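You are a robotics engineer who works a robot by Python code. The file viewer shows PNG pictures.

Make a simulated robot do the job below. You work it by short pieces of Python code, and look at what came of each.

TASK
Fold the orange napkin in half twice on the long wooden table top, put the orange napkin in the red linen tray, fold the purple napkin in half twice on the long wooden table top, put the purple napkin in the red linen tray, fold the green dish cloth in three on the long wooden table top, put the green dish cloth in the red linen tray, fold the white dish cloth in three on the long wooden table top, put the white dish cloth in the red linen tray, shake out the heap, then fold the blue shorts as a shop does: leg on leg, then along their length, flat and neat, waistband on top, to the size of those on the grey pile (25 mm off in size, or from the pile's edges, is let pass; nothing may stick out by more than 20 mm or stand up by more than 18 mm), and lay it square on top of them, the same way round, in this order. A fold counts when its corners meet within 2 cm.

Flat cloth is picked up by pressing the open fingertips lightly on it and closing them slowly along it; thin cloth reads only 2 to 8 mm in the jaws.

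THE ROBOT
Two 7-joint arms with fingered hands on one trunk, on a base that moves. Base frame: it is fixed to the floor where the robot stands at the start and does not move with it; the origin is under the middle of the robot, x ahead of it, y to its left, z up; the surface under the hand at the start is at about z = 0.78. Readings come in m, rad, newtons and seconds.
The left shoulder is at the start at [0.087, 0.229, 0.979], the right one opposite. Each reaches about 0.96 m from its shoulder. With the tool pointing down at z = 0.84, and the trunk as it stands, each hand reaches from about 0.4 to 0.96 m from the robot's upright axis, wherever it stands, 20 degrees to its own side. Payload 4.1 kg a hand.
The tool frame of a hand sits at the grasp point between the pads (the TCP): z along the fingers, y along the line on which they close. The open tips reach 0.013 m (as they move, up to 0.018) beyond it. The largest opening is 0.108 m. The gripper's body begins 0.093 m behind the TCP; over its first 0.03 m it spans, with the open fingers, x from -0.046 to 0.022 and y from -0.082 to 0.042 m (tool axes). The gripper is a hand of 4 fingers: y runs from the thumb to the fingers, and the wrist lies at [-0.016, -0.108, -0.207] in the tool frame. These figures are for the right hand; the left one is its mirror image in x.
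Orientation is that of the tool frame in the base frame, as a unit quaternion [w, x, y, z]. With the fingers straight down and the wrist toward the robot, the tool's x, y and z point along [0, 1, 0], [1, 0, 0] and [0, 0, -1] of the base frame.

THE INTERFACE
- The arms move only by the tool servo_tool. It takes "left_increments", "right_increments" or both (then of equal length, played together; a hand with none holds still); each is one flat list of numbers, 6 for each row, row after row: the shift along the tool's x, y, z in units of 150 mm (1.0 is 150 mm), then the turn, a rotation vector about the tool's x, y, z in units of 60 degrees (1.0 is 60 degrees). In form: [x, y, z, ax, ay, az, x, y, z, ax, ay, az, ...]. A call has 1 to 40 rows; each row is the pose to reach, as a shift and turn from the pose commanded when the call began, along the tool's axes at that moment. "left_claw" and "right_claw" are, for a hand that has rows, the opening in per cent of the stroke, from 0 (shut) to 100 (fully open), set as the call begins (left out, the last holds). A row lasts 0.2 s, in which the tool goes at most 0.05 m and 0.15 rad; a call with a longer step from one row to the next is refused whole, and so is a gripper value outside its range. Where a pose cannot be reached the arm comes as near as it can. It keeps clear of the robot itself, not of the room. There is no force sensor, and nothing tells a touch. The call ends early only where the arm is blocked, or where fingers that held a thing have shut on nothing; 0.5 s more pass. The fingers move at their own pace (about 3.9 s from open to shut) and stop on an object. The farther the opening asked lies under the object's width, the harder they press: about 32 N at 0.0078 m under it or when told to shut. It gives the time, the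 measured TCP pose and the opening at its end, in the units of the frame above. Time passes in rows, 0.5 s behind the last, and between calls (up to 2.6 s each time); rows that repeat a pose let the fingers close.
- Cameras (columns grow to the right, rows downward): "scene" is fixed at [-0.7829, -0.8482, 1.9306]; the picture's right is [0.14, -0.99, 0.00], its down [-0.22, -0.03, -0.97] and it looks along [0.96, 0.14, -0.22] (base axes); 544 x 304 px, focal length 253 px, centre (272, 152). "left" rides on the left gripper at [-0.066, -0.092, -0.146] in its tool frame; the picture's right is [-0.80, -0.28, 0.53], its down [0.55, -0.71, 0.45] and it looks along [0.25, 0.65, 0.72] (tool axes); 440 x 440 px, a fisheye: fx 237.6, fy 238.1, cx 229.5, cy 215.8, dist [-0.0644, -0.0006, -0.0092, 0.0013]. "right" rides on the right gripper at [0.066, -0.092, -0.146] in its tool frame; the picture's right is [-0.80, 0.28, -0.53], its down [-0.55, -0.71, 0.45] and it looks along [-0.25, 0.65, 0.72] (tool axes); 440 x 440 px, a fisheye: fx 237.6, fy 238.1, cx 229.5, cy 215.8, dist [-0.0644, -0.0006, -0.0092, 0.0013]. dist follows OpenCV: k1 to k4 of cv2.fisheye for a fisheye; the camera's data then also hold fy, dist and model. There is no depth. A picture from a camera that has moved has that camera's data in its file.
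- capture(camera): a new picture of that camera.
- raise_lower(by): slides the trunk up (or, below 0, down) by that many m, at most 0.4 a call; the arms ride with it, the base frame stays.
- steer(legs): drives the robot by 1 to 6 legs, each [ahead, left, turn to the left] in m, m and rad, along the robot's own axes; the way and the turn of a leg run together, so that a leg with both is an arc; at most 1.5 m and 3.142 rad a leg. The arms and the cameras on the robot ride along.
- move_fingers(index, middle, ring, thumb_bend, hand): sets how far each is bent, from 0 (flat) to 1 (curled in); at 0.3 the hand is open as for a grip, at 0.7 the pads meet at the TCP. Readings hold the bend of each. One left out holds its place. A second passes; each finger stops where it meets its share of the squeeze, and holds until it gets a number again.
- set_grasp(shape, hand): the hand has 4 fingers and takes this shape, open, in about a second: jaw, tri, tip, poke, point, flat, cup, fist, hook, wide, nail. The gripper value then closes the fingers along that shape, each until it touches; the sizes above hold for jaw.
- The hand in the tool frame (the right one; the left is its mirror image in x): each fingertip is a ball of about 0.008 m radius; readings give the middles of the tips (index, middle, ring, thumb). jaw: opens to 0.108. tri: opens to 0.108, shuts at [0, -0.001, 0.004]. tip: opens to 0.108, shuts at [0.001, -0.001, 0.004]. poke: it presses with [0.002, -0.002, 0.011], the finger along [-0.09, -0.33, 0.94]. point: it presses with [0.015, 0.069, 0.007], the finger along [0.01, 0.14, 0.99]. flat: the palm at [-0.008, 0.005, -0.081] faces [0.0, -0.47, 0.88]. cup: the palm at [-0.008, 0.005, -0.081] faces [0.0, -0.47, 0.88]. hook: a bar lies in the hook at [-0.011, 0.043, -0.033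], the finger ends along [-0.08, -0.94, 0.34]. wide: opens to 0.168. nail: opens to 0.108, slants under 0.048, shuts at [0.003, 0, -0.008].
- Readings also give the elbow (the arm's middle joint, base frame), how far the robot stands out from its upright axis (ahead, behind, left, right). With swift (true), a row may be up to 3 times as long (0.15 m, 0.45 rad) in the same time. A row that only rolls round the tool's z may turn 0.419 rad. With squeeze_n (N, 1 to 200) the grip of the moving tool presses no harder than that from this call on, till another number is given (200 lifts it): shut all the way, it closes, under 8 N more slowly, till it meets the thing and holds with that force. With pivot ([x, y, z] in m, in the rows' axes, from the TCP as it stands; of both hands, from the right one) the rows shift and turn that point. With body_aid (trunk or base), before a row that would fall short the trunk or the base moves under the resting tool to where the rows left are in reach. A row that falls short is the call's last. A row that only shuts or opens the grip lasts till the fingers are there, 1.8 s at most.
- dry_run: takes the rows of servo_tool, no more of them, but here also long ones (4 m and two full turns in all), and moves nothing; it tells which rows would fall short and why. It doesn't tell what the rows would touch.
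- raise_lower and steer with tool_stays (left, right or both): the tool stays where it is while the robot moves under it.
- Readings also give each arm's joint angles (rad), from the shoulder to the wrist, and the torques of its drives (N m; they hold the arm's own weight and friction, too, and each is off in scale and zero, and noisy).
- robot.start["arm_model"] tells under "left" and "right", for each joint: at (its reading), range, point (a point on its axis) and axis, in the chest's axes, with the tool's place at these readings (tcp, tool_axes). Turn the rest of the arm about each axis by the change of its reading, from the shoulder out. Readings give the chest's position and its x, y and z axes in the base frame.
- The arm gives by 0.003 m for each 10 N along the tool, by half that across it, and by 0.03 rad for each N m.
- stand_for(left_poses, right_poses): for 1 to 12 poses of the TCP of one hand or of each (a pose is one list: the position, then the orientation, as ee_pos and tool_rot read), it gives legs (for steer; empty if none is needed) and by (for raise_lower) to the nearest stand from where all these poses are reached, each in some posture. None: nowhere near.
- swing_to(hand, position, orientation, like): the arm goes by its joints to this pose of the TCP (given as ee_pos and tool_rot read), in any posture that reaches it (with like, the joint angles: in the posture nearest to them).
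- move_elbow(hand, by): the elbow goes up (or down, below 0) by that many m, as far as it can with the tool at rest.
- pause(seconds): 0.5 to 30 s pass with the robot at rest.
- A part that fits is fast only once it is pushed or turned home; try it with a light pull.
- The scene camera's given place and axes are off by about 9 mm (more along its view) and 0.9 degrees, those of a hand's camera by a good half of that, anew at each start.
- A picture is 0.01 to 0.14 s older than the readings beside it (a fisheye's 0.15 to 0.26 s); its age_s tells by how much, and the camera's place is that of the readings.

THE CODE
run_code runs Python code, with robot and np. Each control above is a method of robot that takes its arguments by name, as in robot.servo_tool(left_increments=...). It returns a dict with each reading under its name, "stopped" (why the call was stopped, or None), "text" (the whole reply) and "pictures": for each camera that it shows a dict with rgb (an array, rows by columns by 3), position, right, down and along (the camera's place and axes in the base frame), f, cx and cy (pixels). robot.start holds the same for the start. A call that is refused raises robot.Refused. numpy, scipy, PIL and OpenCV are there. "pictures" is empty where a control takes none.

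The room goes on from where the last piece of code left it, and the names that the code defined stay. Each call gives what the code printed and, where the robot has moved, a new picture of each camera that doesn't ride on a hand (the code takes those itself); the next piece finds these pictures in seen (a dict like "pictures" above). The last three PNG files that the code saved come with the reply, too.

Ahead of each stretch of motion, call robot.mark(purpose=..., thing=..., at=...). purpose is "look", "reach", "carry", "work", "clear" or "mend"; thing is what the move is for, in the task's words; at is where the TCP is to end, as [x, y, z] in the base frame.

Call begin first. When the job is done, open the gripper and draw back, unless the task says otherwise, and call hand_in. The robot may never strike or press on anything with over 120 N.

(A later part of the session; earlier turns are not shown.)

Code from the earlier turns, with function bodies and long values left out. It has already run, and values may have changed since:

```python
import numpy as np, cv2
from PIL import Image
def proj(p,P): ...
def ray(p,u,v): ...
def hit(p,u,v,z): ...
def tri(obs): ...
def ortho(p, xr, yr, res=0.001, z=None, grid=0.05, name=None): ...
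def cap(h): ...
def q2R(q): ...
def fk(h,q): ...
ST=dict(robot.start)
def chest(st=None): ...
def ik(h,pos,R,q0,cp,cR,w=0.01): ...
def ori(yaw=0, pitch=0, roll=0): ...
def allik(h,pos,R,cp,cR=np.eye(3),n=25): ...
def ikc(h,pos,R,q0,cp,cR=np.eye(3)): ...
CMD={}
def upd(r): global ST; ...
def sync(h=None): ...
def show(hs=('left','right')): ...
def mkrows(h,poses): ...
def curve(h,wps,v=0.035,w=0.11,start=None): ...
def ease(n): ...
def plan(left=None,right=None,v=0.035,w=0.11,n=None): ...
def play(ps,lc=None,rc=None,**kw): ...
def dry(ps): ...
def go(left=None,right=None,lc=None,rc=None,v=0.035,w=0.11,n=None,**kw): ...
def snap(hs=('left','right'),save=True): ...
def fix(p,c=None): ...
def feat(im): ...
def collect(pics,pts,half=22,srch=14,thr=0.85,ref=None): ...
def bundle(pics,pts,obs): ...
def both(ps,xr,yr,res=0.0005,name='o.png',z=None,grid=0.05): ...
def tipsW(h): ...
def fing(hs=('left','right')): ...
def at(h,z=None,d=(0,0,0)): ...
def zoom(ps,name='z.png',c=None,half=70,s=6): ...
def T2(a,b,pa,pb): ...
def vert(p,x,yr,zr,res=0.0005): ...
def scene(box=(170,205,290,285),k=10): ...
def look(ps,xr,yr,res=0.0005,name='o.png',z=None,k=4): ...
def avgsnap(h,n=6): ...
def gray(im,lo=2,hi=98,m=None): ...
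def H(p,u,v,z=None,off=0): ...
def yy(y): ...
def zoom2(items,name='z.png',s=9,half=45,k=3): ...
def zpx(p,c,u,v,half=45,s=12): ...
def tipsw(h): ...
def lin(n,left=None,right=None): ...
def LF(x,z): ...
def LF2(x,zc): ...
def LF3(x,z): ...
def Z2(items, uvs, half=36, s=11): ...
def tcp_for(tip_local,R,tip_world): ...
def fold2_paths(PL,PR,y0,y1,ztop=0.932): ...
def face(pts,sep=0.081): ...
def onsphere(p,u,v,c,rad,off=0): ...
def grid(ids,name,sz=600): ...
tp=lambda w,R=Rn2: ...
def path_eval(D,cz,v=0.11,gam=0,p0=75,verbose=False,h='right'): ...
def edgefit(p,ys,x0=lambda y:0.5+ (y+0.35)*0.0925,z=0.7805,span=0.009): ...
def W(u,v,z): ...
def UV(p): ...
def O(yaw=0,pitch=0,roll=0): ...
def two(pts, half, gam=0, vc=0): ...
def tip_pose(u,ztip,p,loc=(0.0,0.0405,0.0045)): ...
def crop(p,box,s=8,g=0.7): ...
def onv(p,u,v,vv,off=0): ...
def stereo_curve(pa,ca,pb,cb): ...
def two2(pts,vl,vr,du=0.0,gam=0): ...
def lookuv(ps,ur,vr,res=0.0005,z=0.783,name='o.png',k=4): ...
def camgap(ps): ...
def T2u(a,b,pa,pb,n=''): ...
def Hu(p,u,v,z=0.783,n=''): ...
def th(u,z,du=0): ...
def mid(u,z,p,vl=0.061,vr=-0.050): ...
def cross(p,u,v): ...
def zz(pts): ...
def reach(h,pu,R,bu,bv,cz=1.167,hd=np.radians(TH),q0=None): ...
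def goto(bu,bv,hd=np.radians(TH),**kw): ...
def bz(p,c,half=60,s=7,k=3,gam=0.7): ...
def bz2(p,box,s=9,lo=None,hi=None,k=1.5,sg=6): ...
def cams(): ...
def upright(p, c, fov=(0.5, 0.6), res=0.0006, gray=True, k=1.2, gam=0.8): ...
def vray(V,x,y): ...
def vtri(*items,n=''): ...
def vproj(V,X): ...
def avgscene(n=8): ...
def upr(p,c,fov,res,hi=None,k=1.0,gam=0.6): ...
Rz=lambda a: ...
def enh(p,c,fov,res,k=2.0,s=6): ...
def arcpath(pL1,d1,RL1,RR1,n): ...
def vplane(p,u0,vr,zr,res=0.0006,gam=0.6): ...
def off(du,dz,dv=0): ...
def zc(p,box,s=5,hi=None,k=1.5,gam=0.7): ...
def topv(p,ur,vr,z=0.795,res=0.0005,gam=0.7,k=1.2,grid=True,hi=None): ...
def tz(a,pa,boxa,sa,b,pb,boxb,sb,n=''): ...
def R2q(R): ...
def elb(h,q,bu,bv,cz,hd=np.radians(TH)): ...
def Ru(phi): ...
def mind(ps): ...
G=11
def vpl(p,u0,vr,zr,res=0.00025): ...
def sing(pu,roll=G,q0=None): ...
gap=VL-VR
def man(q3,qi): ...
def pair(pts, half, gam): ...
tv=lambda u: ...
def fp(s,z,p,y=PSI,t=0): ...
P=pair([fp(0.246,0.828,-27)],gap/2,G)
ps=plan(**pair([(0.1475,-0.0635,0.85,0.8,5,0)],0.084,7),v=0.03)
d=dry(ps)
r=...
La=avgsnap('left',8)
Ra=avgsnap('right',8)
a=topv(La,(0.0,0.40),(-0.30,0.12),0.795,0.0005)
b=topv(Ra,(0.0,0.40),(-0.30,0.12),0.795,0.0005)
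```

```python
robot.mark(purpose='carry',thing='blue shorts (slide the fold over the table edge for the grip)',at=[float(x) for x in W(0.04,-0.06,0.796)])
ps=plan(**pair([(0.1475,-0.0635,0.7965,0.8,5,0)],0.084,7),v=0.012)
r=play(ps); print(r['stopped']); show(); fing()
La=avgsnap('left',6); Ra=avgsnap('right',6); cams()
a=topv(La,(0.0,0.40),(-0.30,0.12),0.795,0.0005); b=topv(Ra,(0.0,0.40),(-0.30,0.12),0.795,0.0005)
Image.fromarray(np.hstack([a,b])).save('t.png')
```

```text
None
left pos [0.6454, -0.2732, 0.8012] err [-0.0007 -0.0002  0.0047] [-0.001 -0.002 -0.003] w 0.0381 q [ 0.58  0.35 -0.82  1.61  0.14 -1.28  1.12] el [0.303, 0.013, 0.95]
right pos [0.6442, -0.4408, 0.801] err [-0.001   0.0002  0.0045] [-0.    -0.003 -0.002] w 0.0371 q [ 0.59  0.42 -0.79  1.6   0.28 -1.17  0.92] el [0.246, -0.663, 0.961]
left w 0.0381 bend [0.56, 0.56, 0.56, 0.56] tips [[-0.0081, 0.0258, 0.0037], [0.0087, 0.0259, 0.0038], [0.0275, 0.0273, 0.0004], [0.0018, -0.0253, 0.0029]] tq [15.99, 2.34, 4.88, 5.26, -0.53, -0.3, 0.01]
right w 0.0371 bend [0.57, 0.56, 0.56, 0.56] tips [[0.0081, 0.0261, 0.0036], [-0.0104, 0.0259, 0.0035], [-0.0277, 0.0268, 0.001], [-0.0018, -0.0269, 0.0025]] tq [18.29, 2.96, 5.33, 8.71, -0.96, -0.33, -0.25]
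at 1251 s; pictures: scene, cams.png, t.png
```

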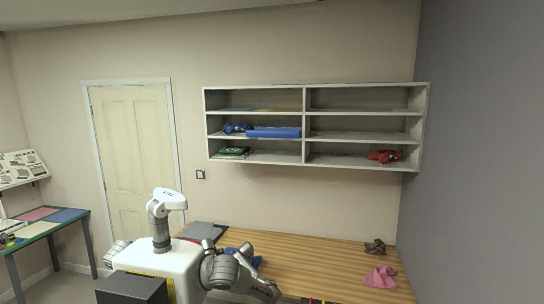

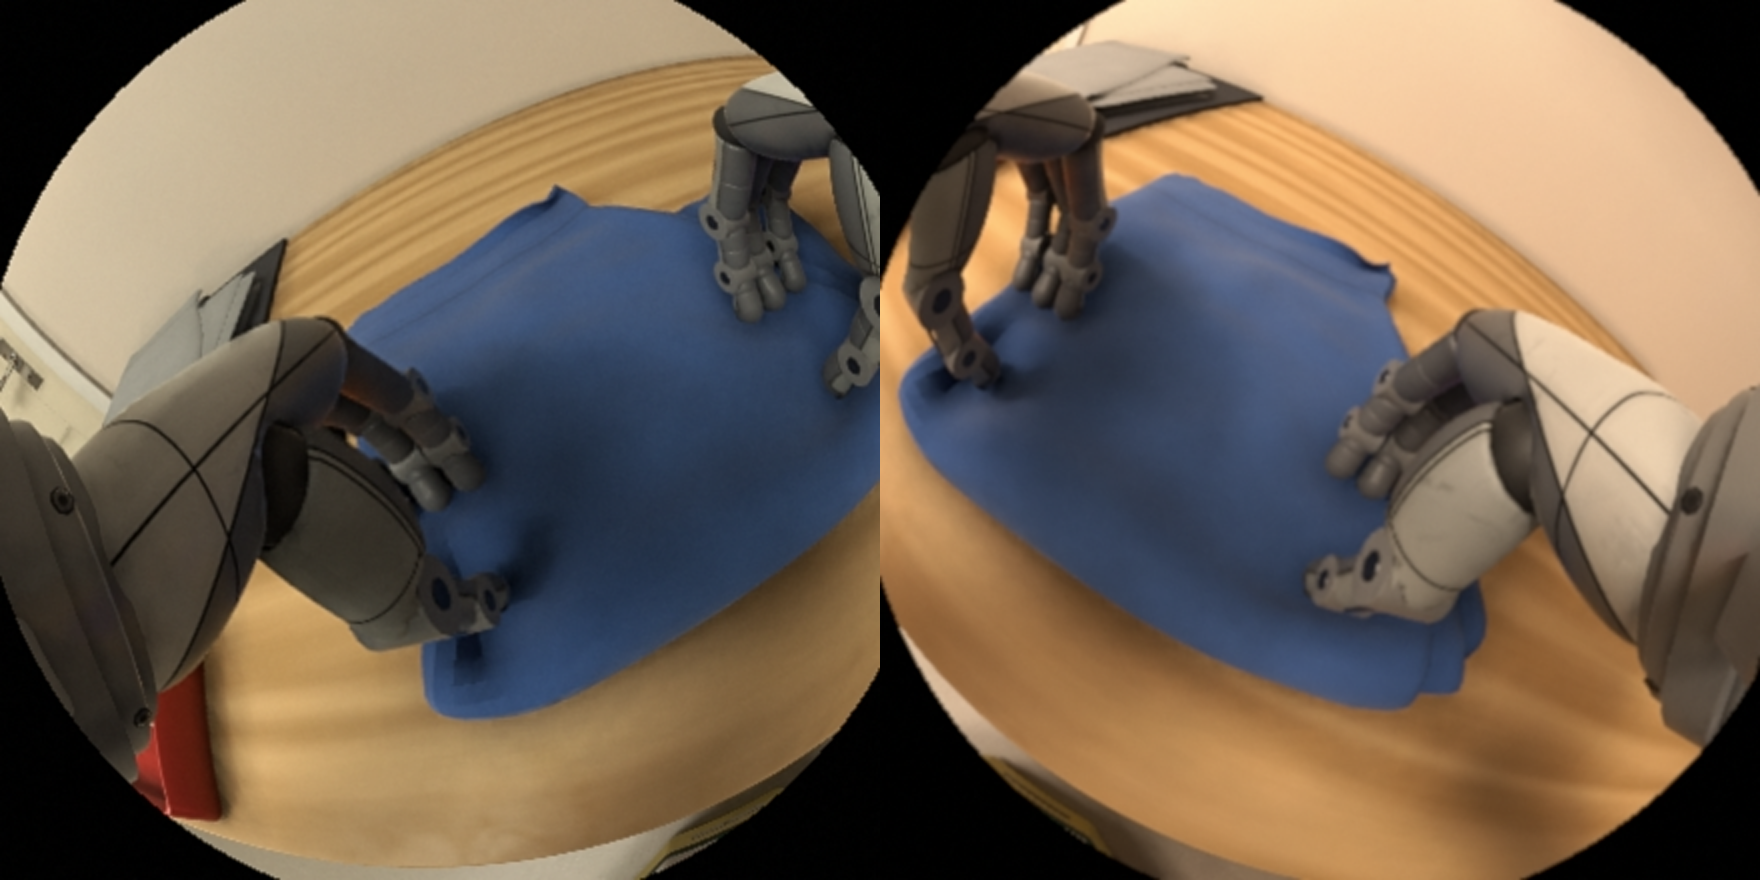

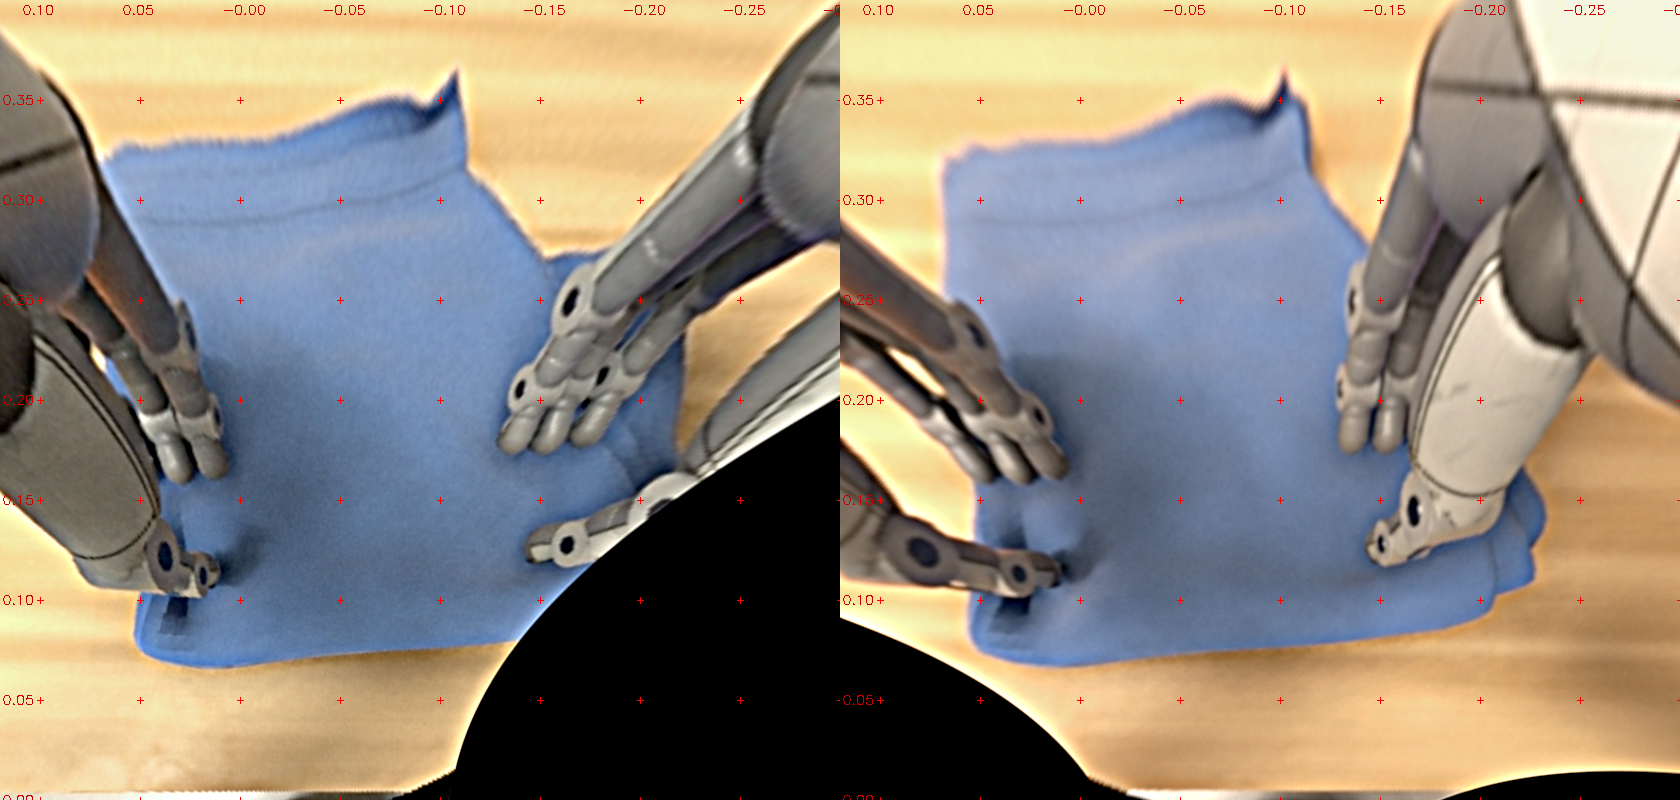

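```python
La=avgsnap('left',12); Ra=avgsnap('right',12)
Image.fromarray(np.hstack([zc(La,(190,230,330,370),7),zc(Ra,(0,110,140,250),7)])).save('z.png')
```

```text
at 1251 s; pictures: z.png
```

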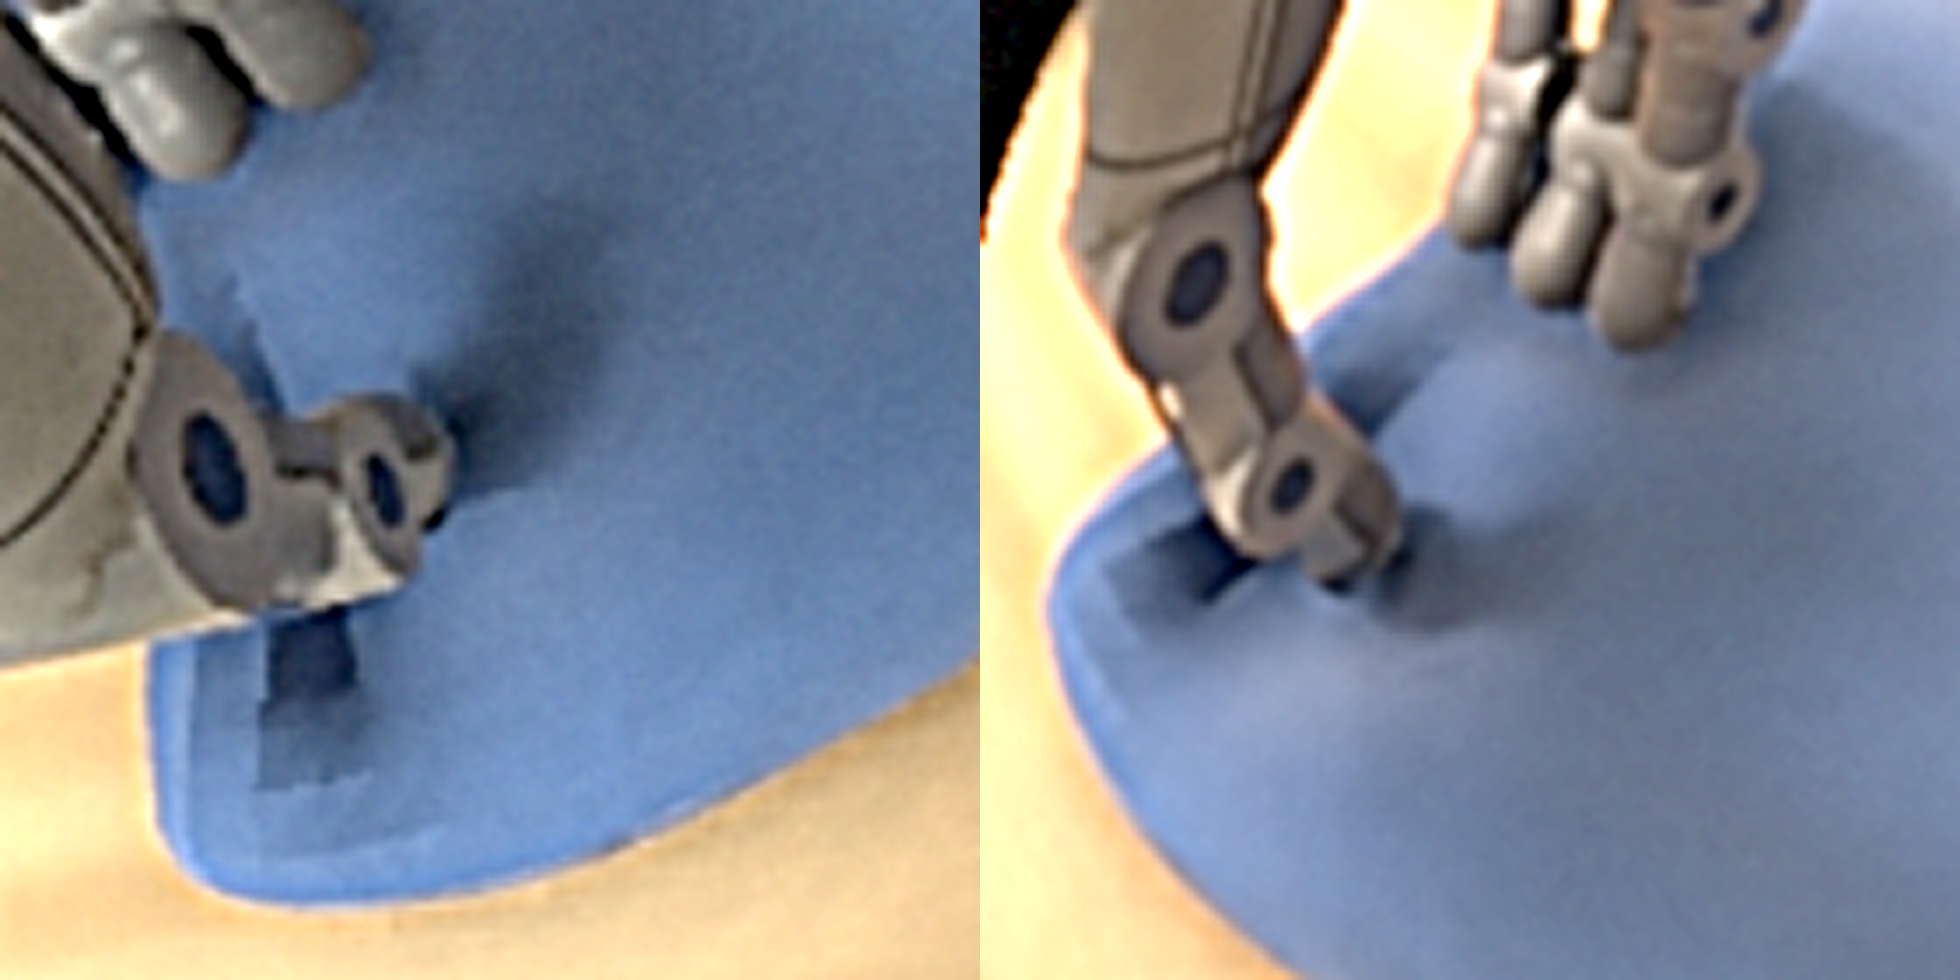

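```python
ps=plan(**pair([(0.1465,-0.0635,0.799,0.8,5,0),(0.105,-0.062,0.7995,0.8,3,0)],0.084,7),v=0.012)
r=play(ps); print(r['stopped']); show()
La=avgsnap('left',6); Ra=avgsnap('right',6); cams()
a=topv(La,(-0.04,0.36),(-0.30,0.12),0.795,0.0005); b=topv(Ra,(-0.04,0.36),(-0.30,0.12),0.795,0.0005)
Image.fromarray(np.hstack([a,b])).save('t.png')
```

```text
None
left pos [0.6072, -0.2673, 0.8023] err [0.0003 0.0003 0.0028] [-0.004 -0.001  0.003] w 0.0371 q [ 0.5   0.39 -0.83  1.75  0.12 -1.33  1.11] el [0.279, 0.032, 0.938]
right pos [0.6004, -0.4349, 0.8019] err [0.0004 0.0005 0.0024] [-0.003 -0.003  0.001] w 0.0398 q [ 0.51  0.44 -0.81  1.75  0.2  -1.25  1.  ] el [0.217, -0.672, 0.945]
at 1253 s; pictures: scene, cams.png, t.png
```

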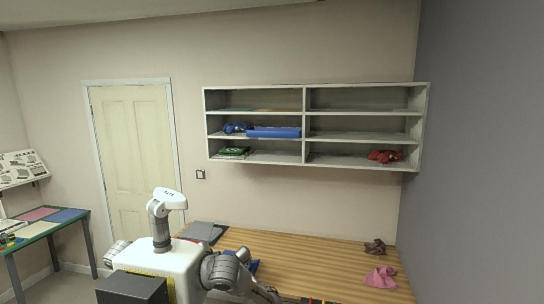

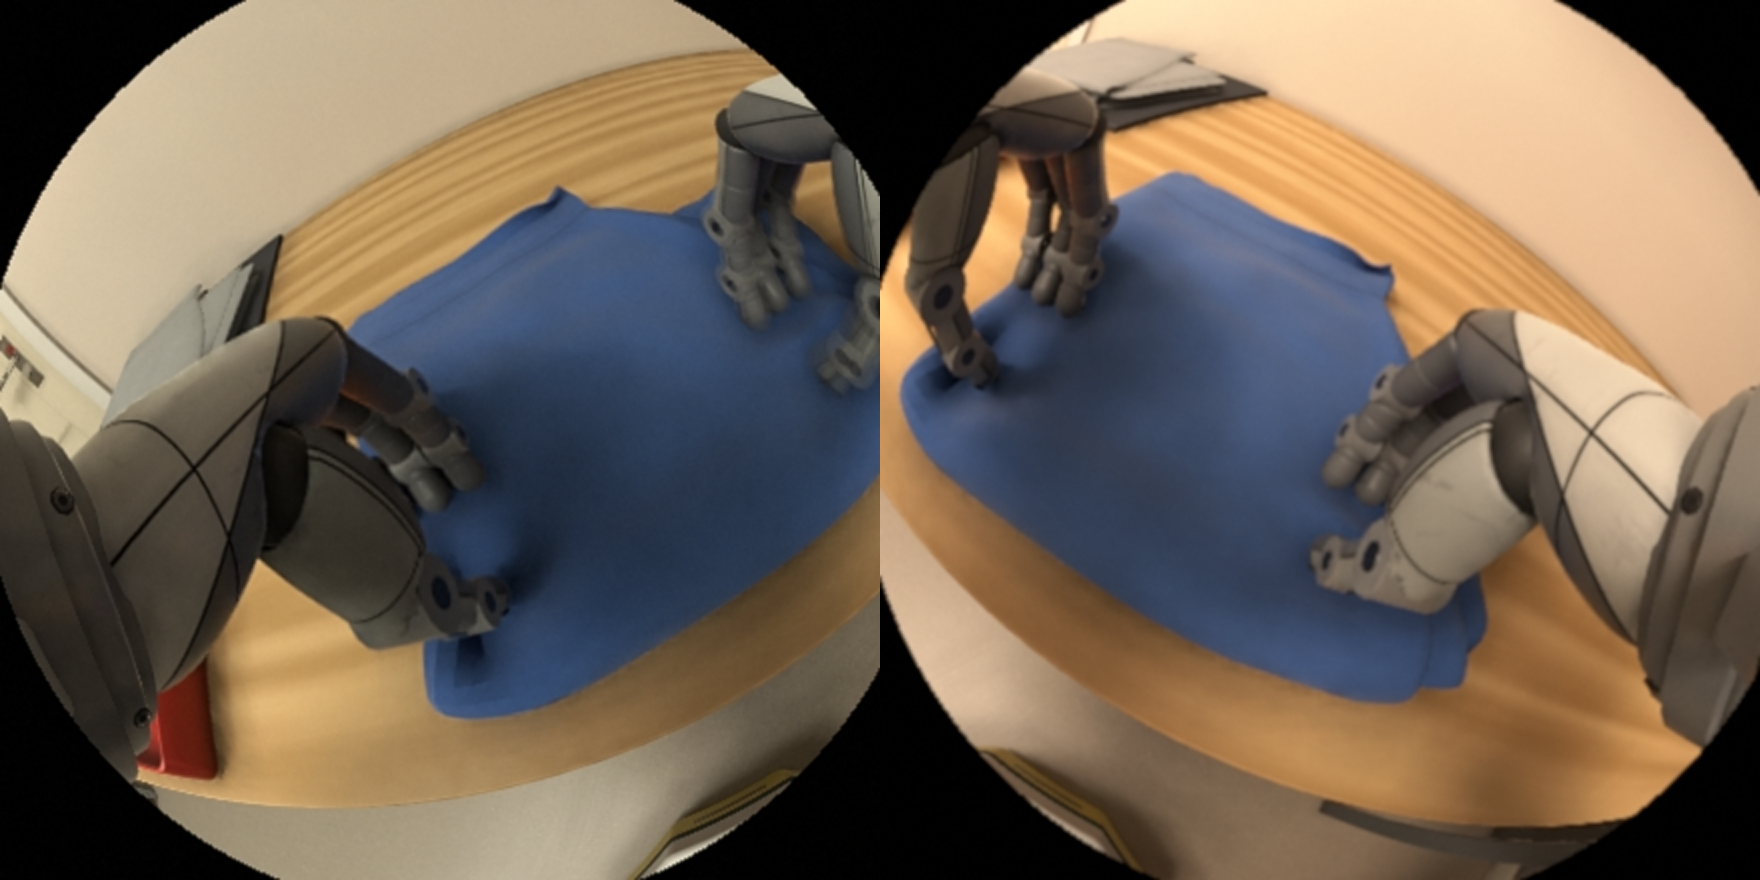

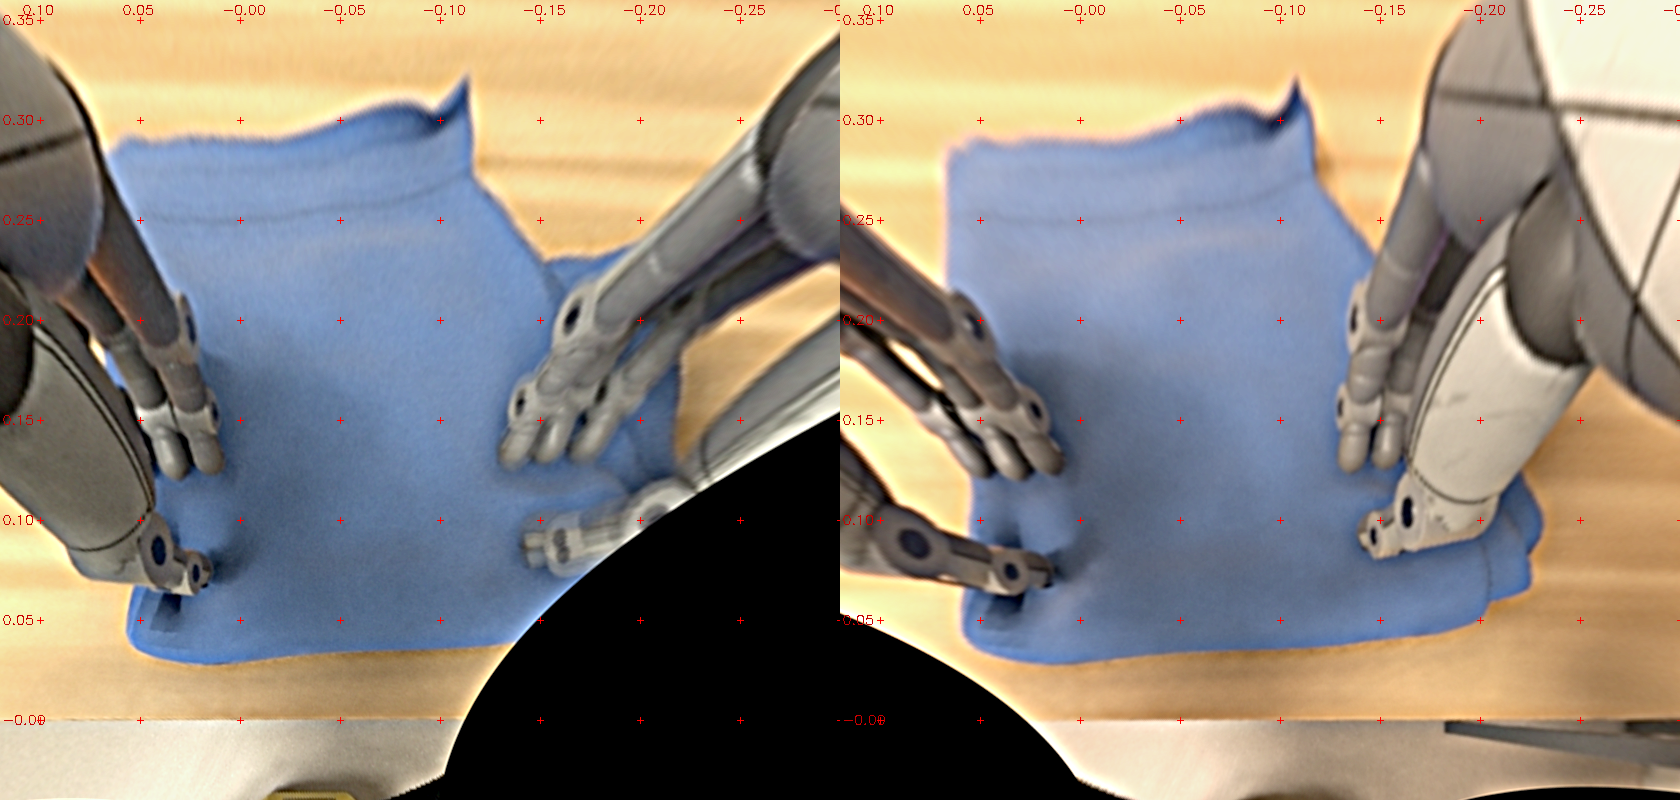

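```python
r=robot.capture(camera='right'); print({k:v for k,v in r.items() if k not in ('pictures','text') and ('right' in k or 'width' in k)})
La=avgsnap('left',6); Ra=avgsnap('right',6); cams()
a=topv(La,(-0.04,0.36),(-0.30,0.12),0.795,0.0005); b=topv(Ra,(-0.04,0.36),(-0.30,0.12),0.795,0.0005)
Image.fromarray(np.hstack([a,b])).save('t.png')
```

```text
{}
at 1253 s; pictures: cams.png, t.png
```

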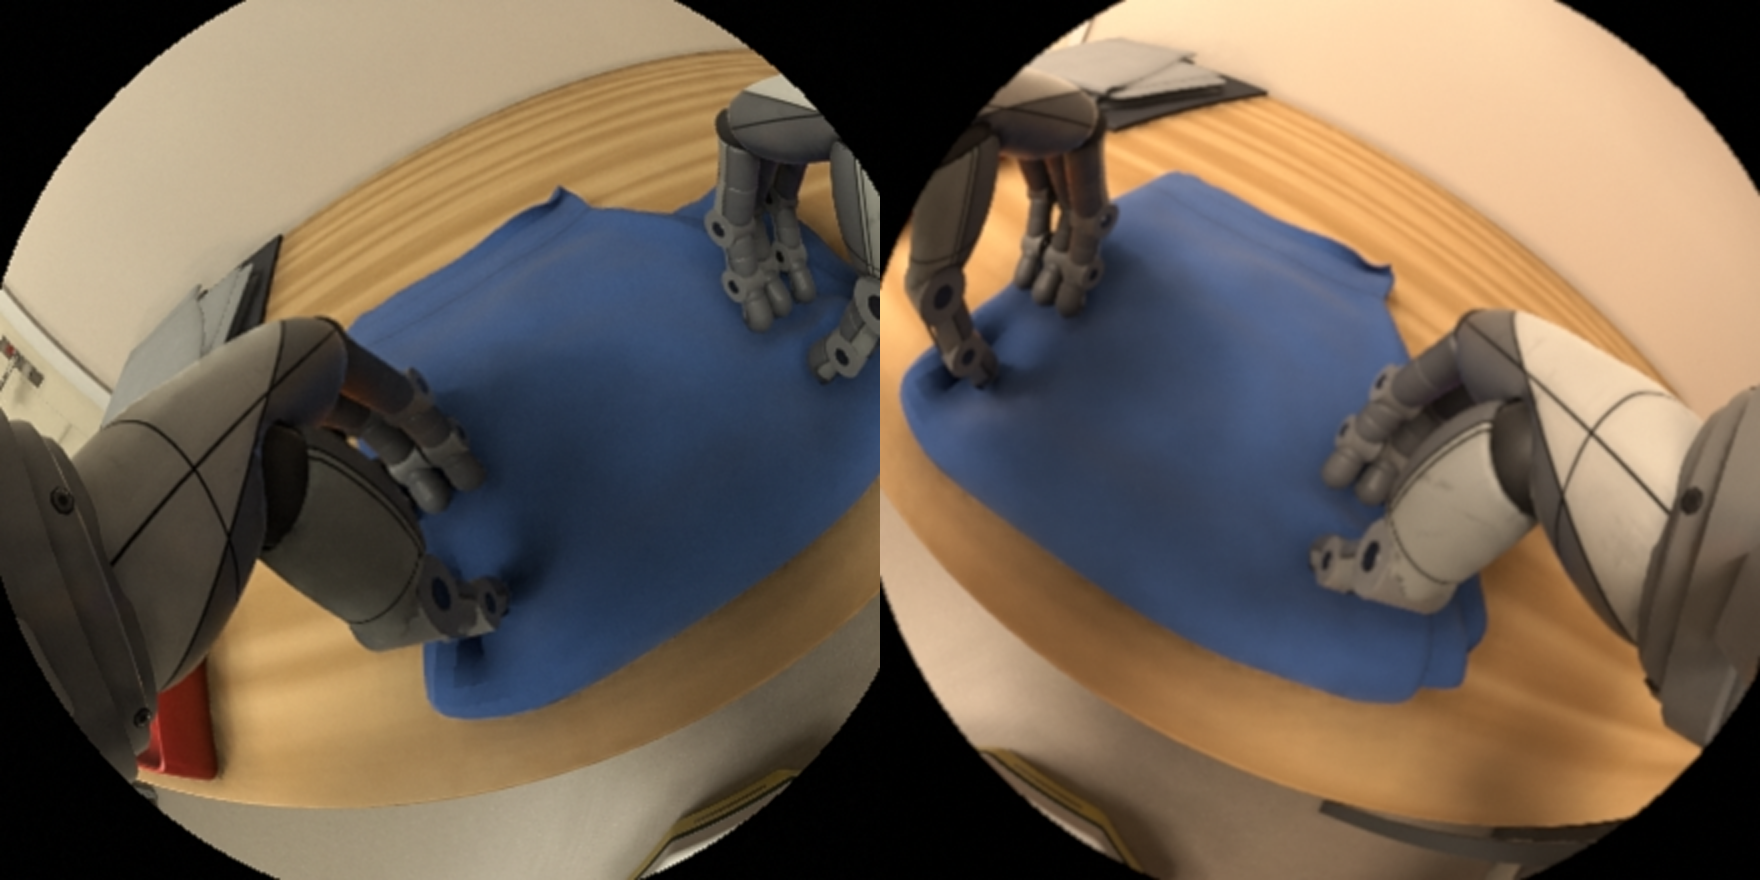

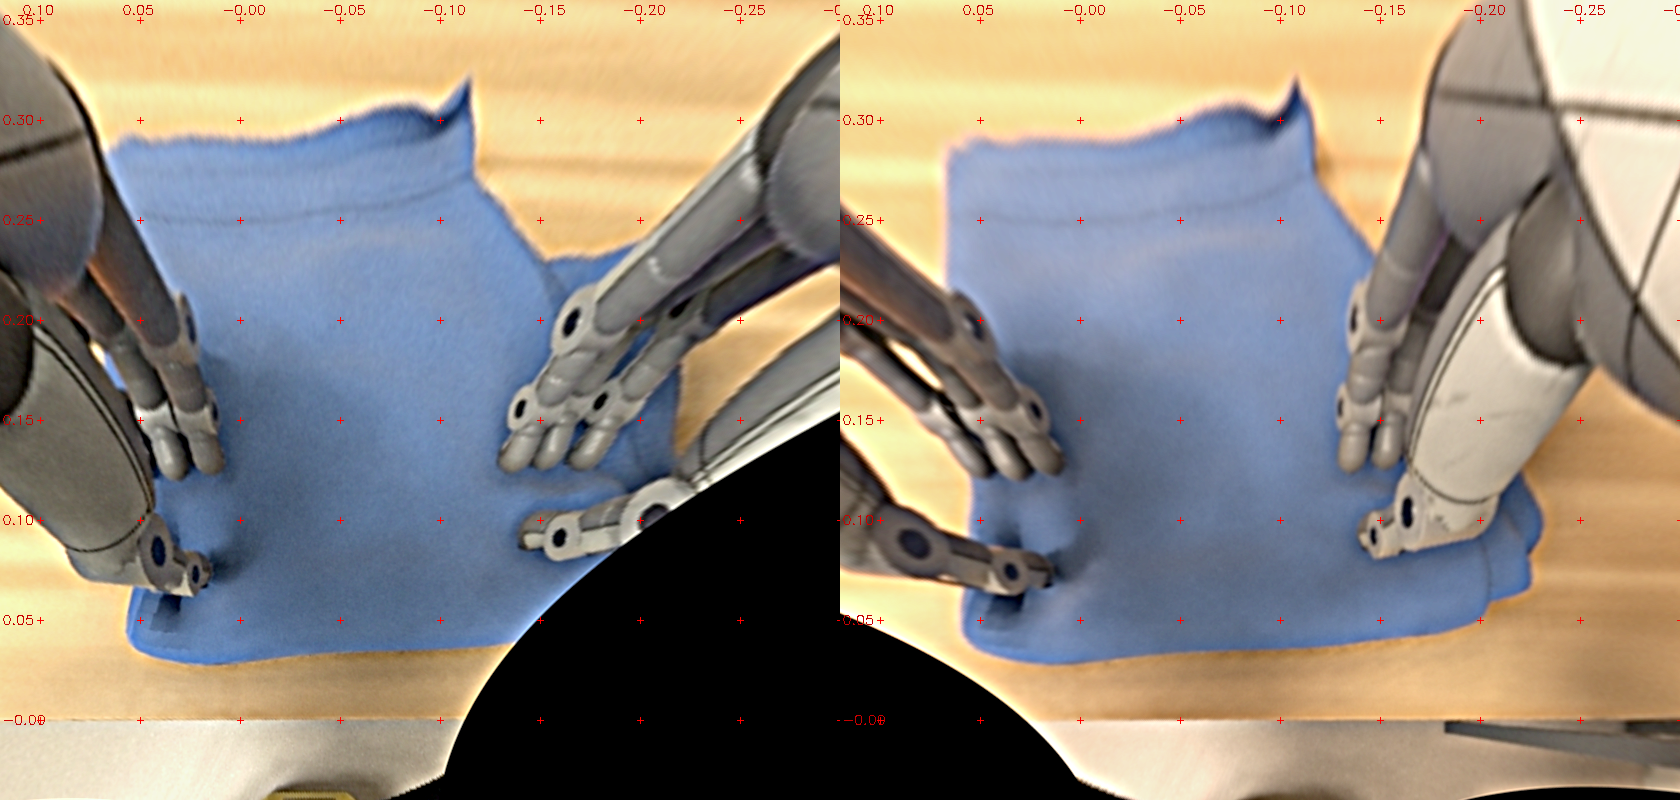

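```python
ps=plan(**pair([(0.044,-0.061,0.8005,0.8,-0.8,0)],0.084,7),v=0.012)
r=play(ps); print(r['stopped']); show(); fing()
La=avgsnap('left',6); Ra=avgsnap('right',6); cams()
a=topv(La,(-0.08,0.32),(-0.30,0.12),0.795,0.0005); b=topv(Ra,(-0.08,0.32),(-0.30,0.12),0.795,0.0005)
Image.fromarray(np.hstack([a,b])).save('t.png')
```

```text
None
left pos [0.5517, -0.2608, 0.8021] err [-0.0001  0.0005  0.0016] [-0.001 -0.002  0.002] w 0.0398 q [ 0.41  0.44 -0.87  1.92  0.08 -1.36  1.1 ] el [0.248, 0.058, 0.927]
right pos [0.5334, -0.4279, 0.8022] err [-0.0004  0.0004  0.0017] [ 0.002 -0.007 -0.   ] w 0.0272 q [ 0.38  0.44 -0.84  1.94  0.06 -1.38  1.1 ] el [0.17, -0.676, 0.922]
left w 0.0398 bend [0.56, 0.56, 0.56, 0.55] tips [[-0.0081, 0.0258, 0.0037], [0.0096, 0.0271, 0.0036], [0.0262, 0.0263, -0.001], [0.0023, -0.0284, 0.0029]] tq [14.51, 1.55, 4.32, 7.29, -0.72, 0.1, 0.08]
right w 0.0272 bend [0.61, 0.6, 0.65, 0.6] tips [[0.0088, 0.0201, 0.0048], [-0.0094, 0.0209, 0.0046], [-0.0271, 0.0147, -0.0003], [-0.0009, -0.0192, 0.0021]] tq [16.22, 1.05, 5.45, 11.48, -1.4, 0.07, -0.24]
at 1255 s; pictures: scene, cams.png, t.png
```

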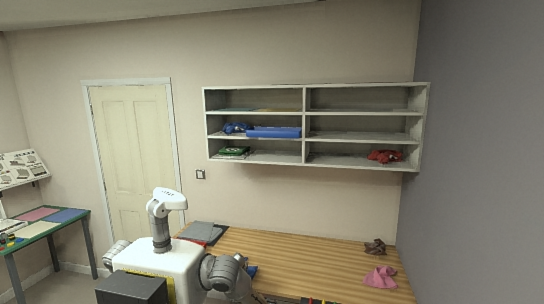

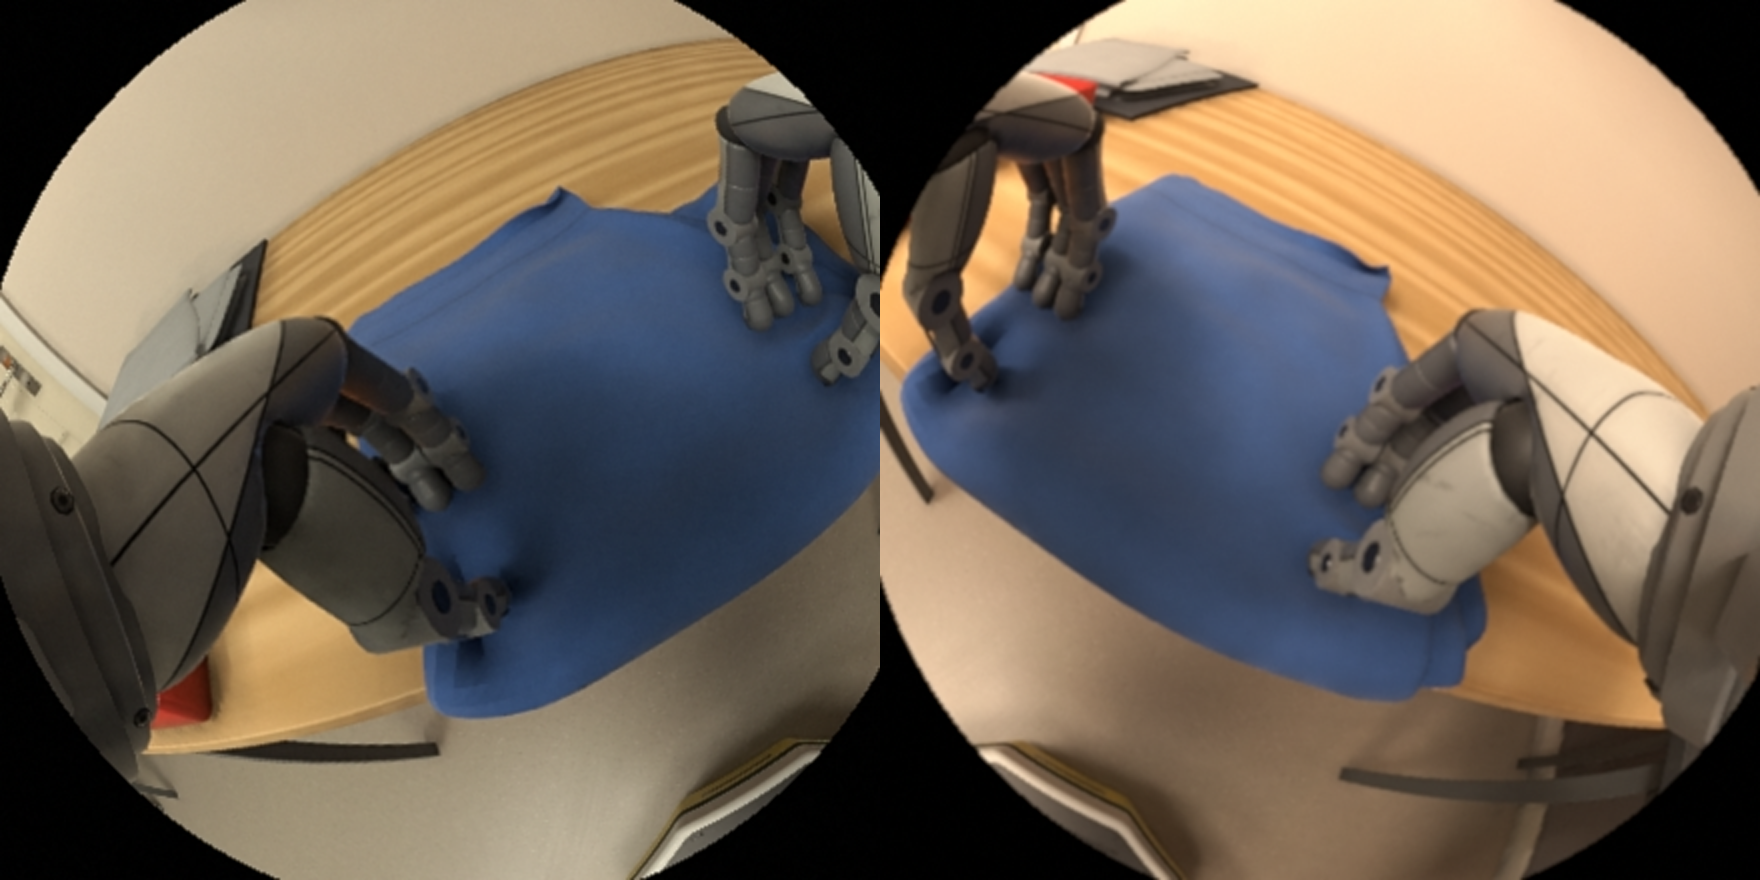

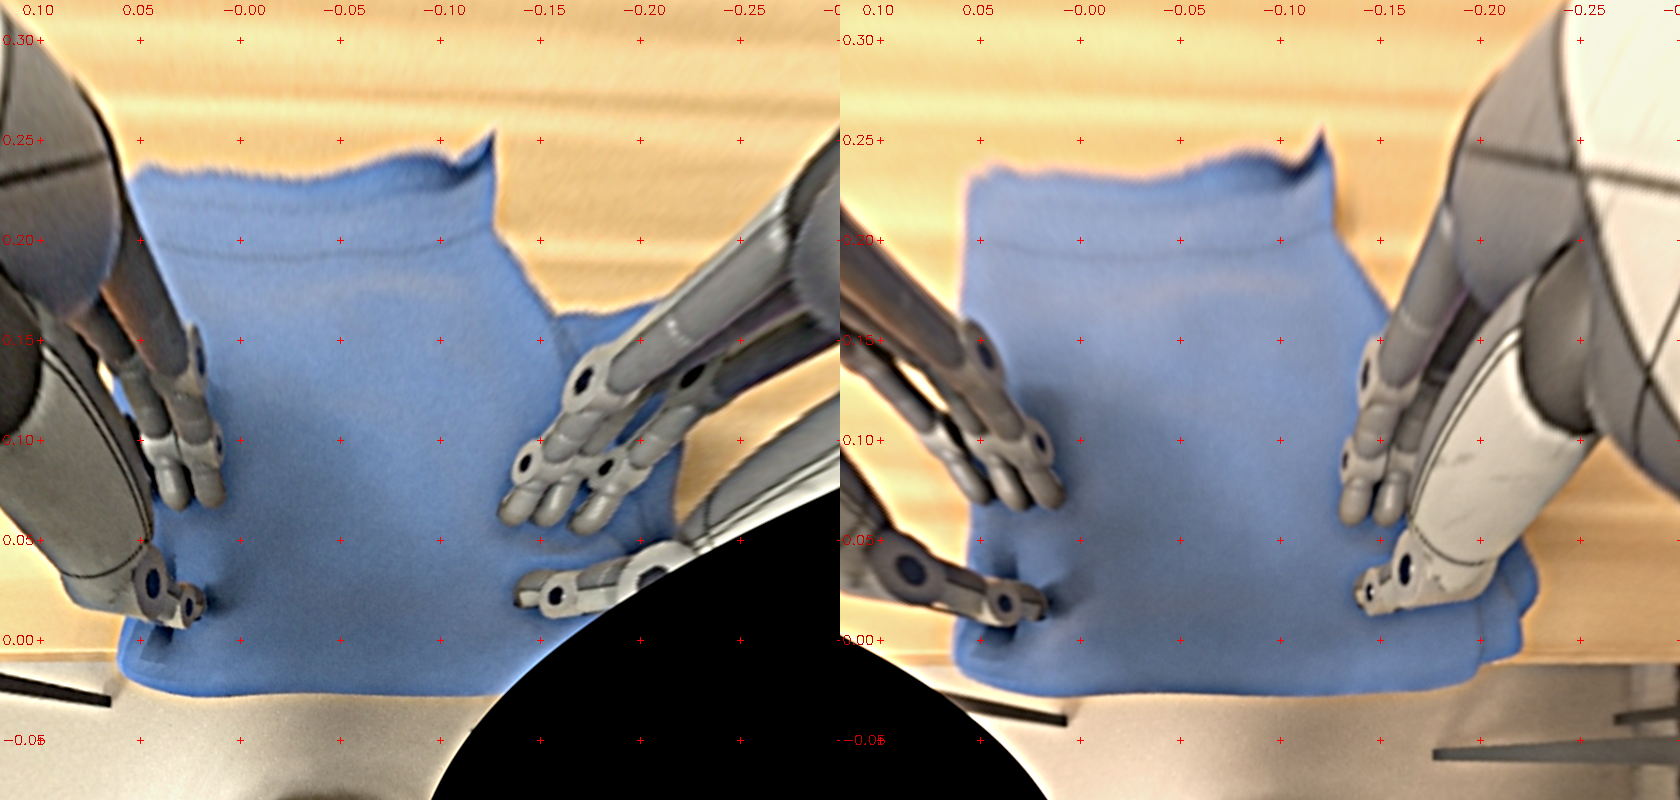

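```python
robot.mark(purpose='reach',thing='blue shorts (fold at the table edge)',at=[float(x) for x in W(-0.012,-0.07,0.785)])
ps=lin(2,**{h:CMD[h][0]+np.array([0,0,0.03]) for h in CMD}); r=play(ps); print(r['stopped'])
VL,VR,G=0.022,-0.163,4
ps=plan(**two2([(0.02,0.865,10),(-0.04,0.855,35),(-0.075,0.818,54)],VL,VR,0,G),v=0.03)
print(len(ps['left']),camgap(ps)); d=dry(ps)
if 'every row is in reach' in d['text']:
    r=play(ps,60,60); print(r['stopped']); show()
La=avgsnap('left',10); Ra=avgsnap('right',10); cams()
Image.fromarray(np.vstack([vpl(La,0.0,(0.12,-0.28),(0.86,0.75),0.00022),vpl(Ra,0.0,(0.12,-0.28),(0.86,0.75),0.00022)])).save('v.png')
```

```text
None
11 0.07369043569898771
every row is in reach
left fingertips at the last pose, as now bent (base frame): [[0.448, -0.261, 0.837], [0.452, -0.243, 0.837], [0.451, -0.226, 0.839], [0.418, -0.248, 0.795]]
right fingertips at the last pose, as now bent (base frame): [[0.433, -0.428, 0.837], [0.432, -0.446, 0.836], [0.429, -0.463, 0.838], [0.4, -0.435, 0.795]]
None
left pos [0.4315, -0.2508, 0.8183] err [-0.0006  0.0003  0.0003] [-0.002  0.    -0.001] w 0.0632 q [ 0.05  0.54 -1.17  1.8  -1.46 -1.13  1.9 ] el [0.104, 0.114, 0.901]
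right pos [0.4136, -0.4346, 0.8182] err [-0.0013  0.0007  0.0002] [-0.     0.002 -0.006] w 0.0636 q [-0.06  0.56 -1.03  1.83 -1.53 -1.    1.93] el [-0.01, -0.709, 0.904]
at 1259 s; pictures: scene, cams.png, v.png
```

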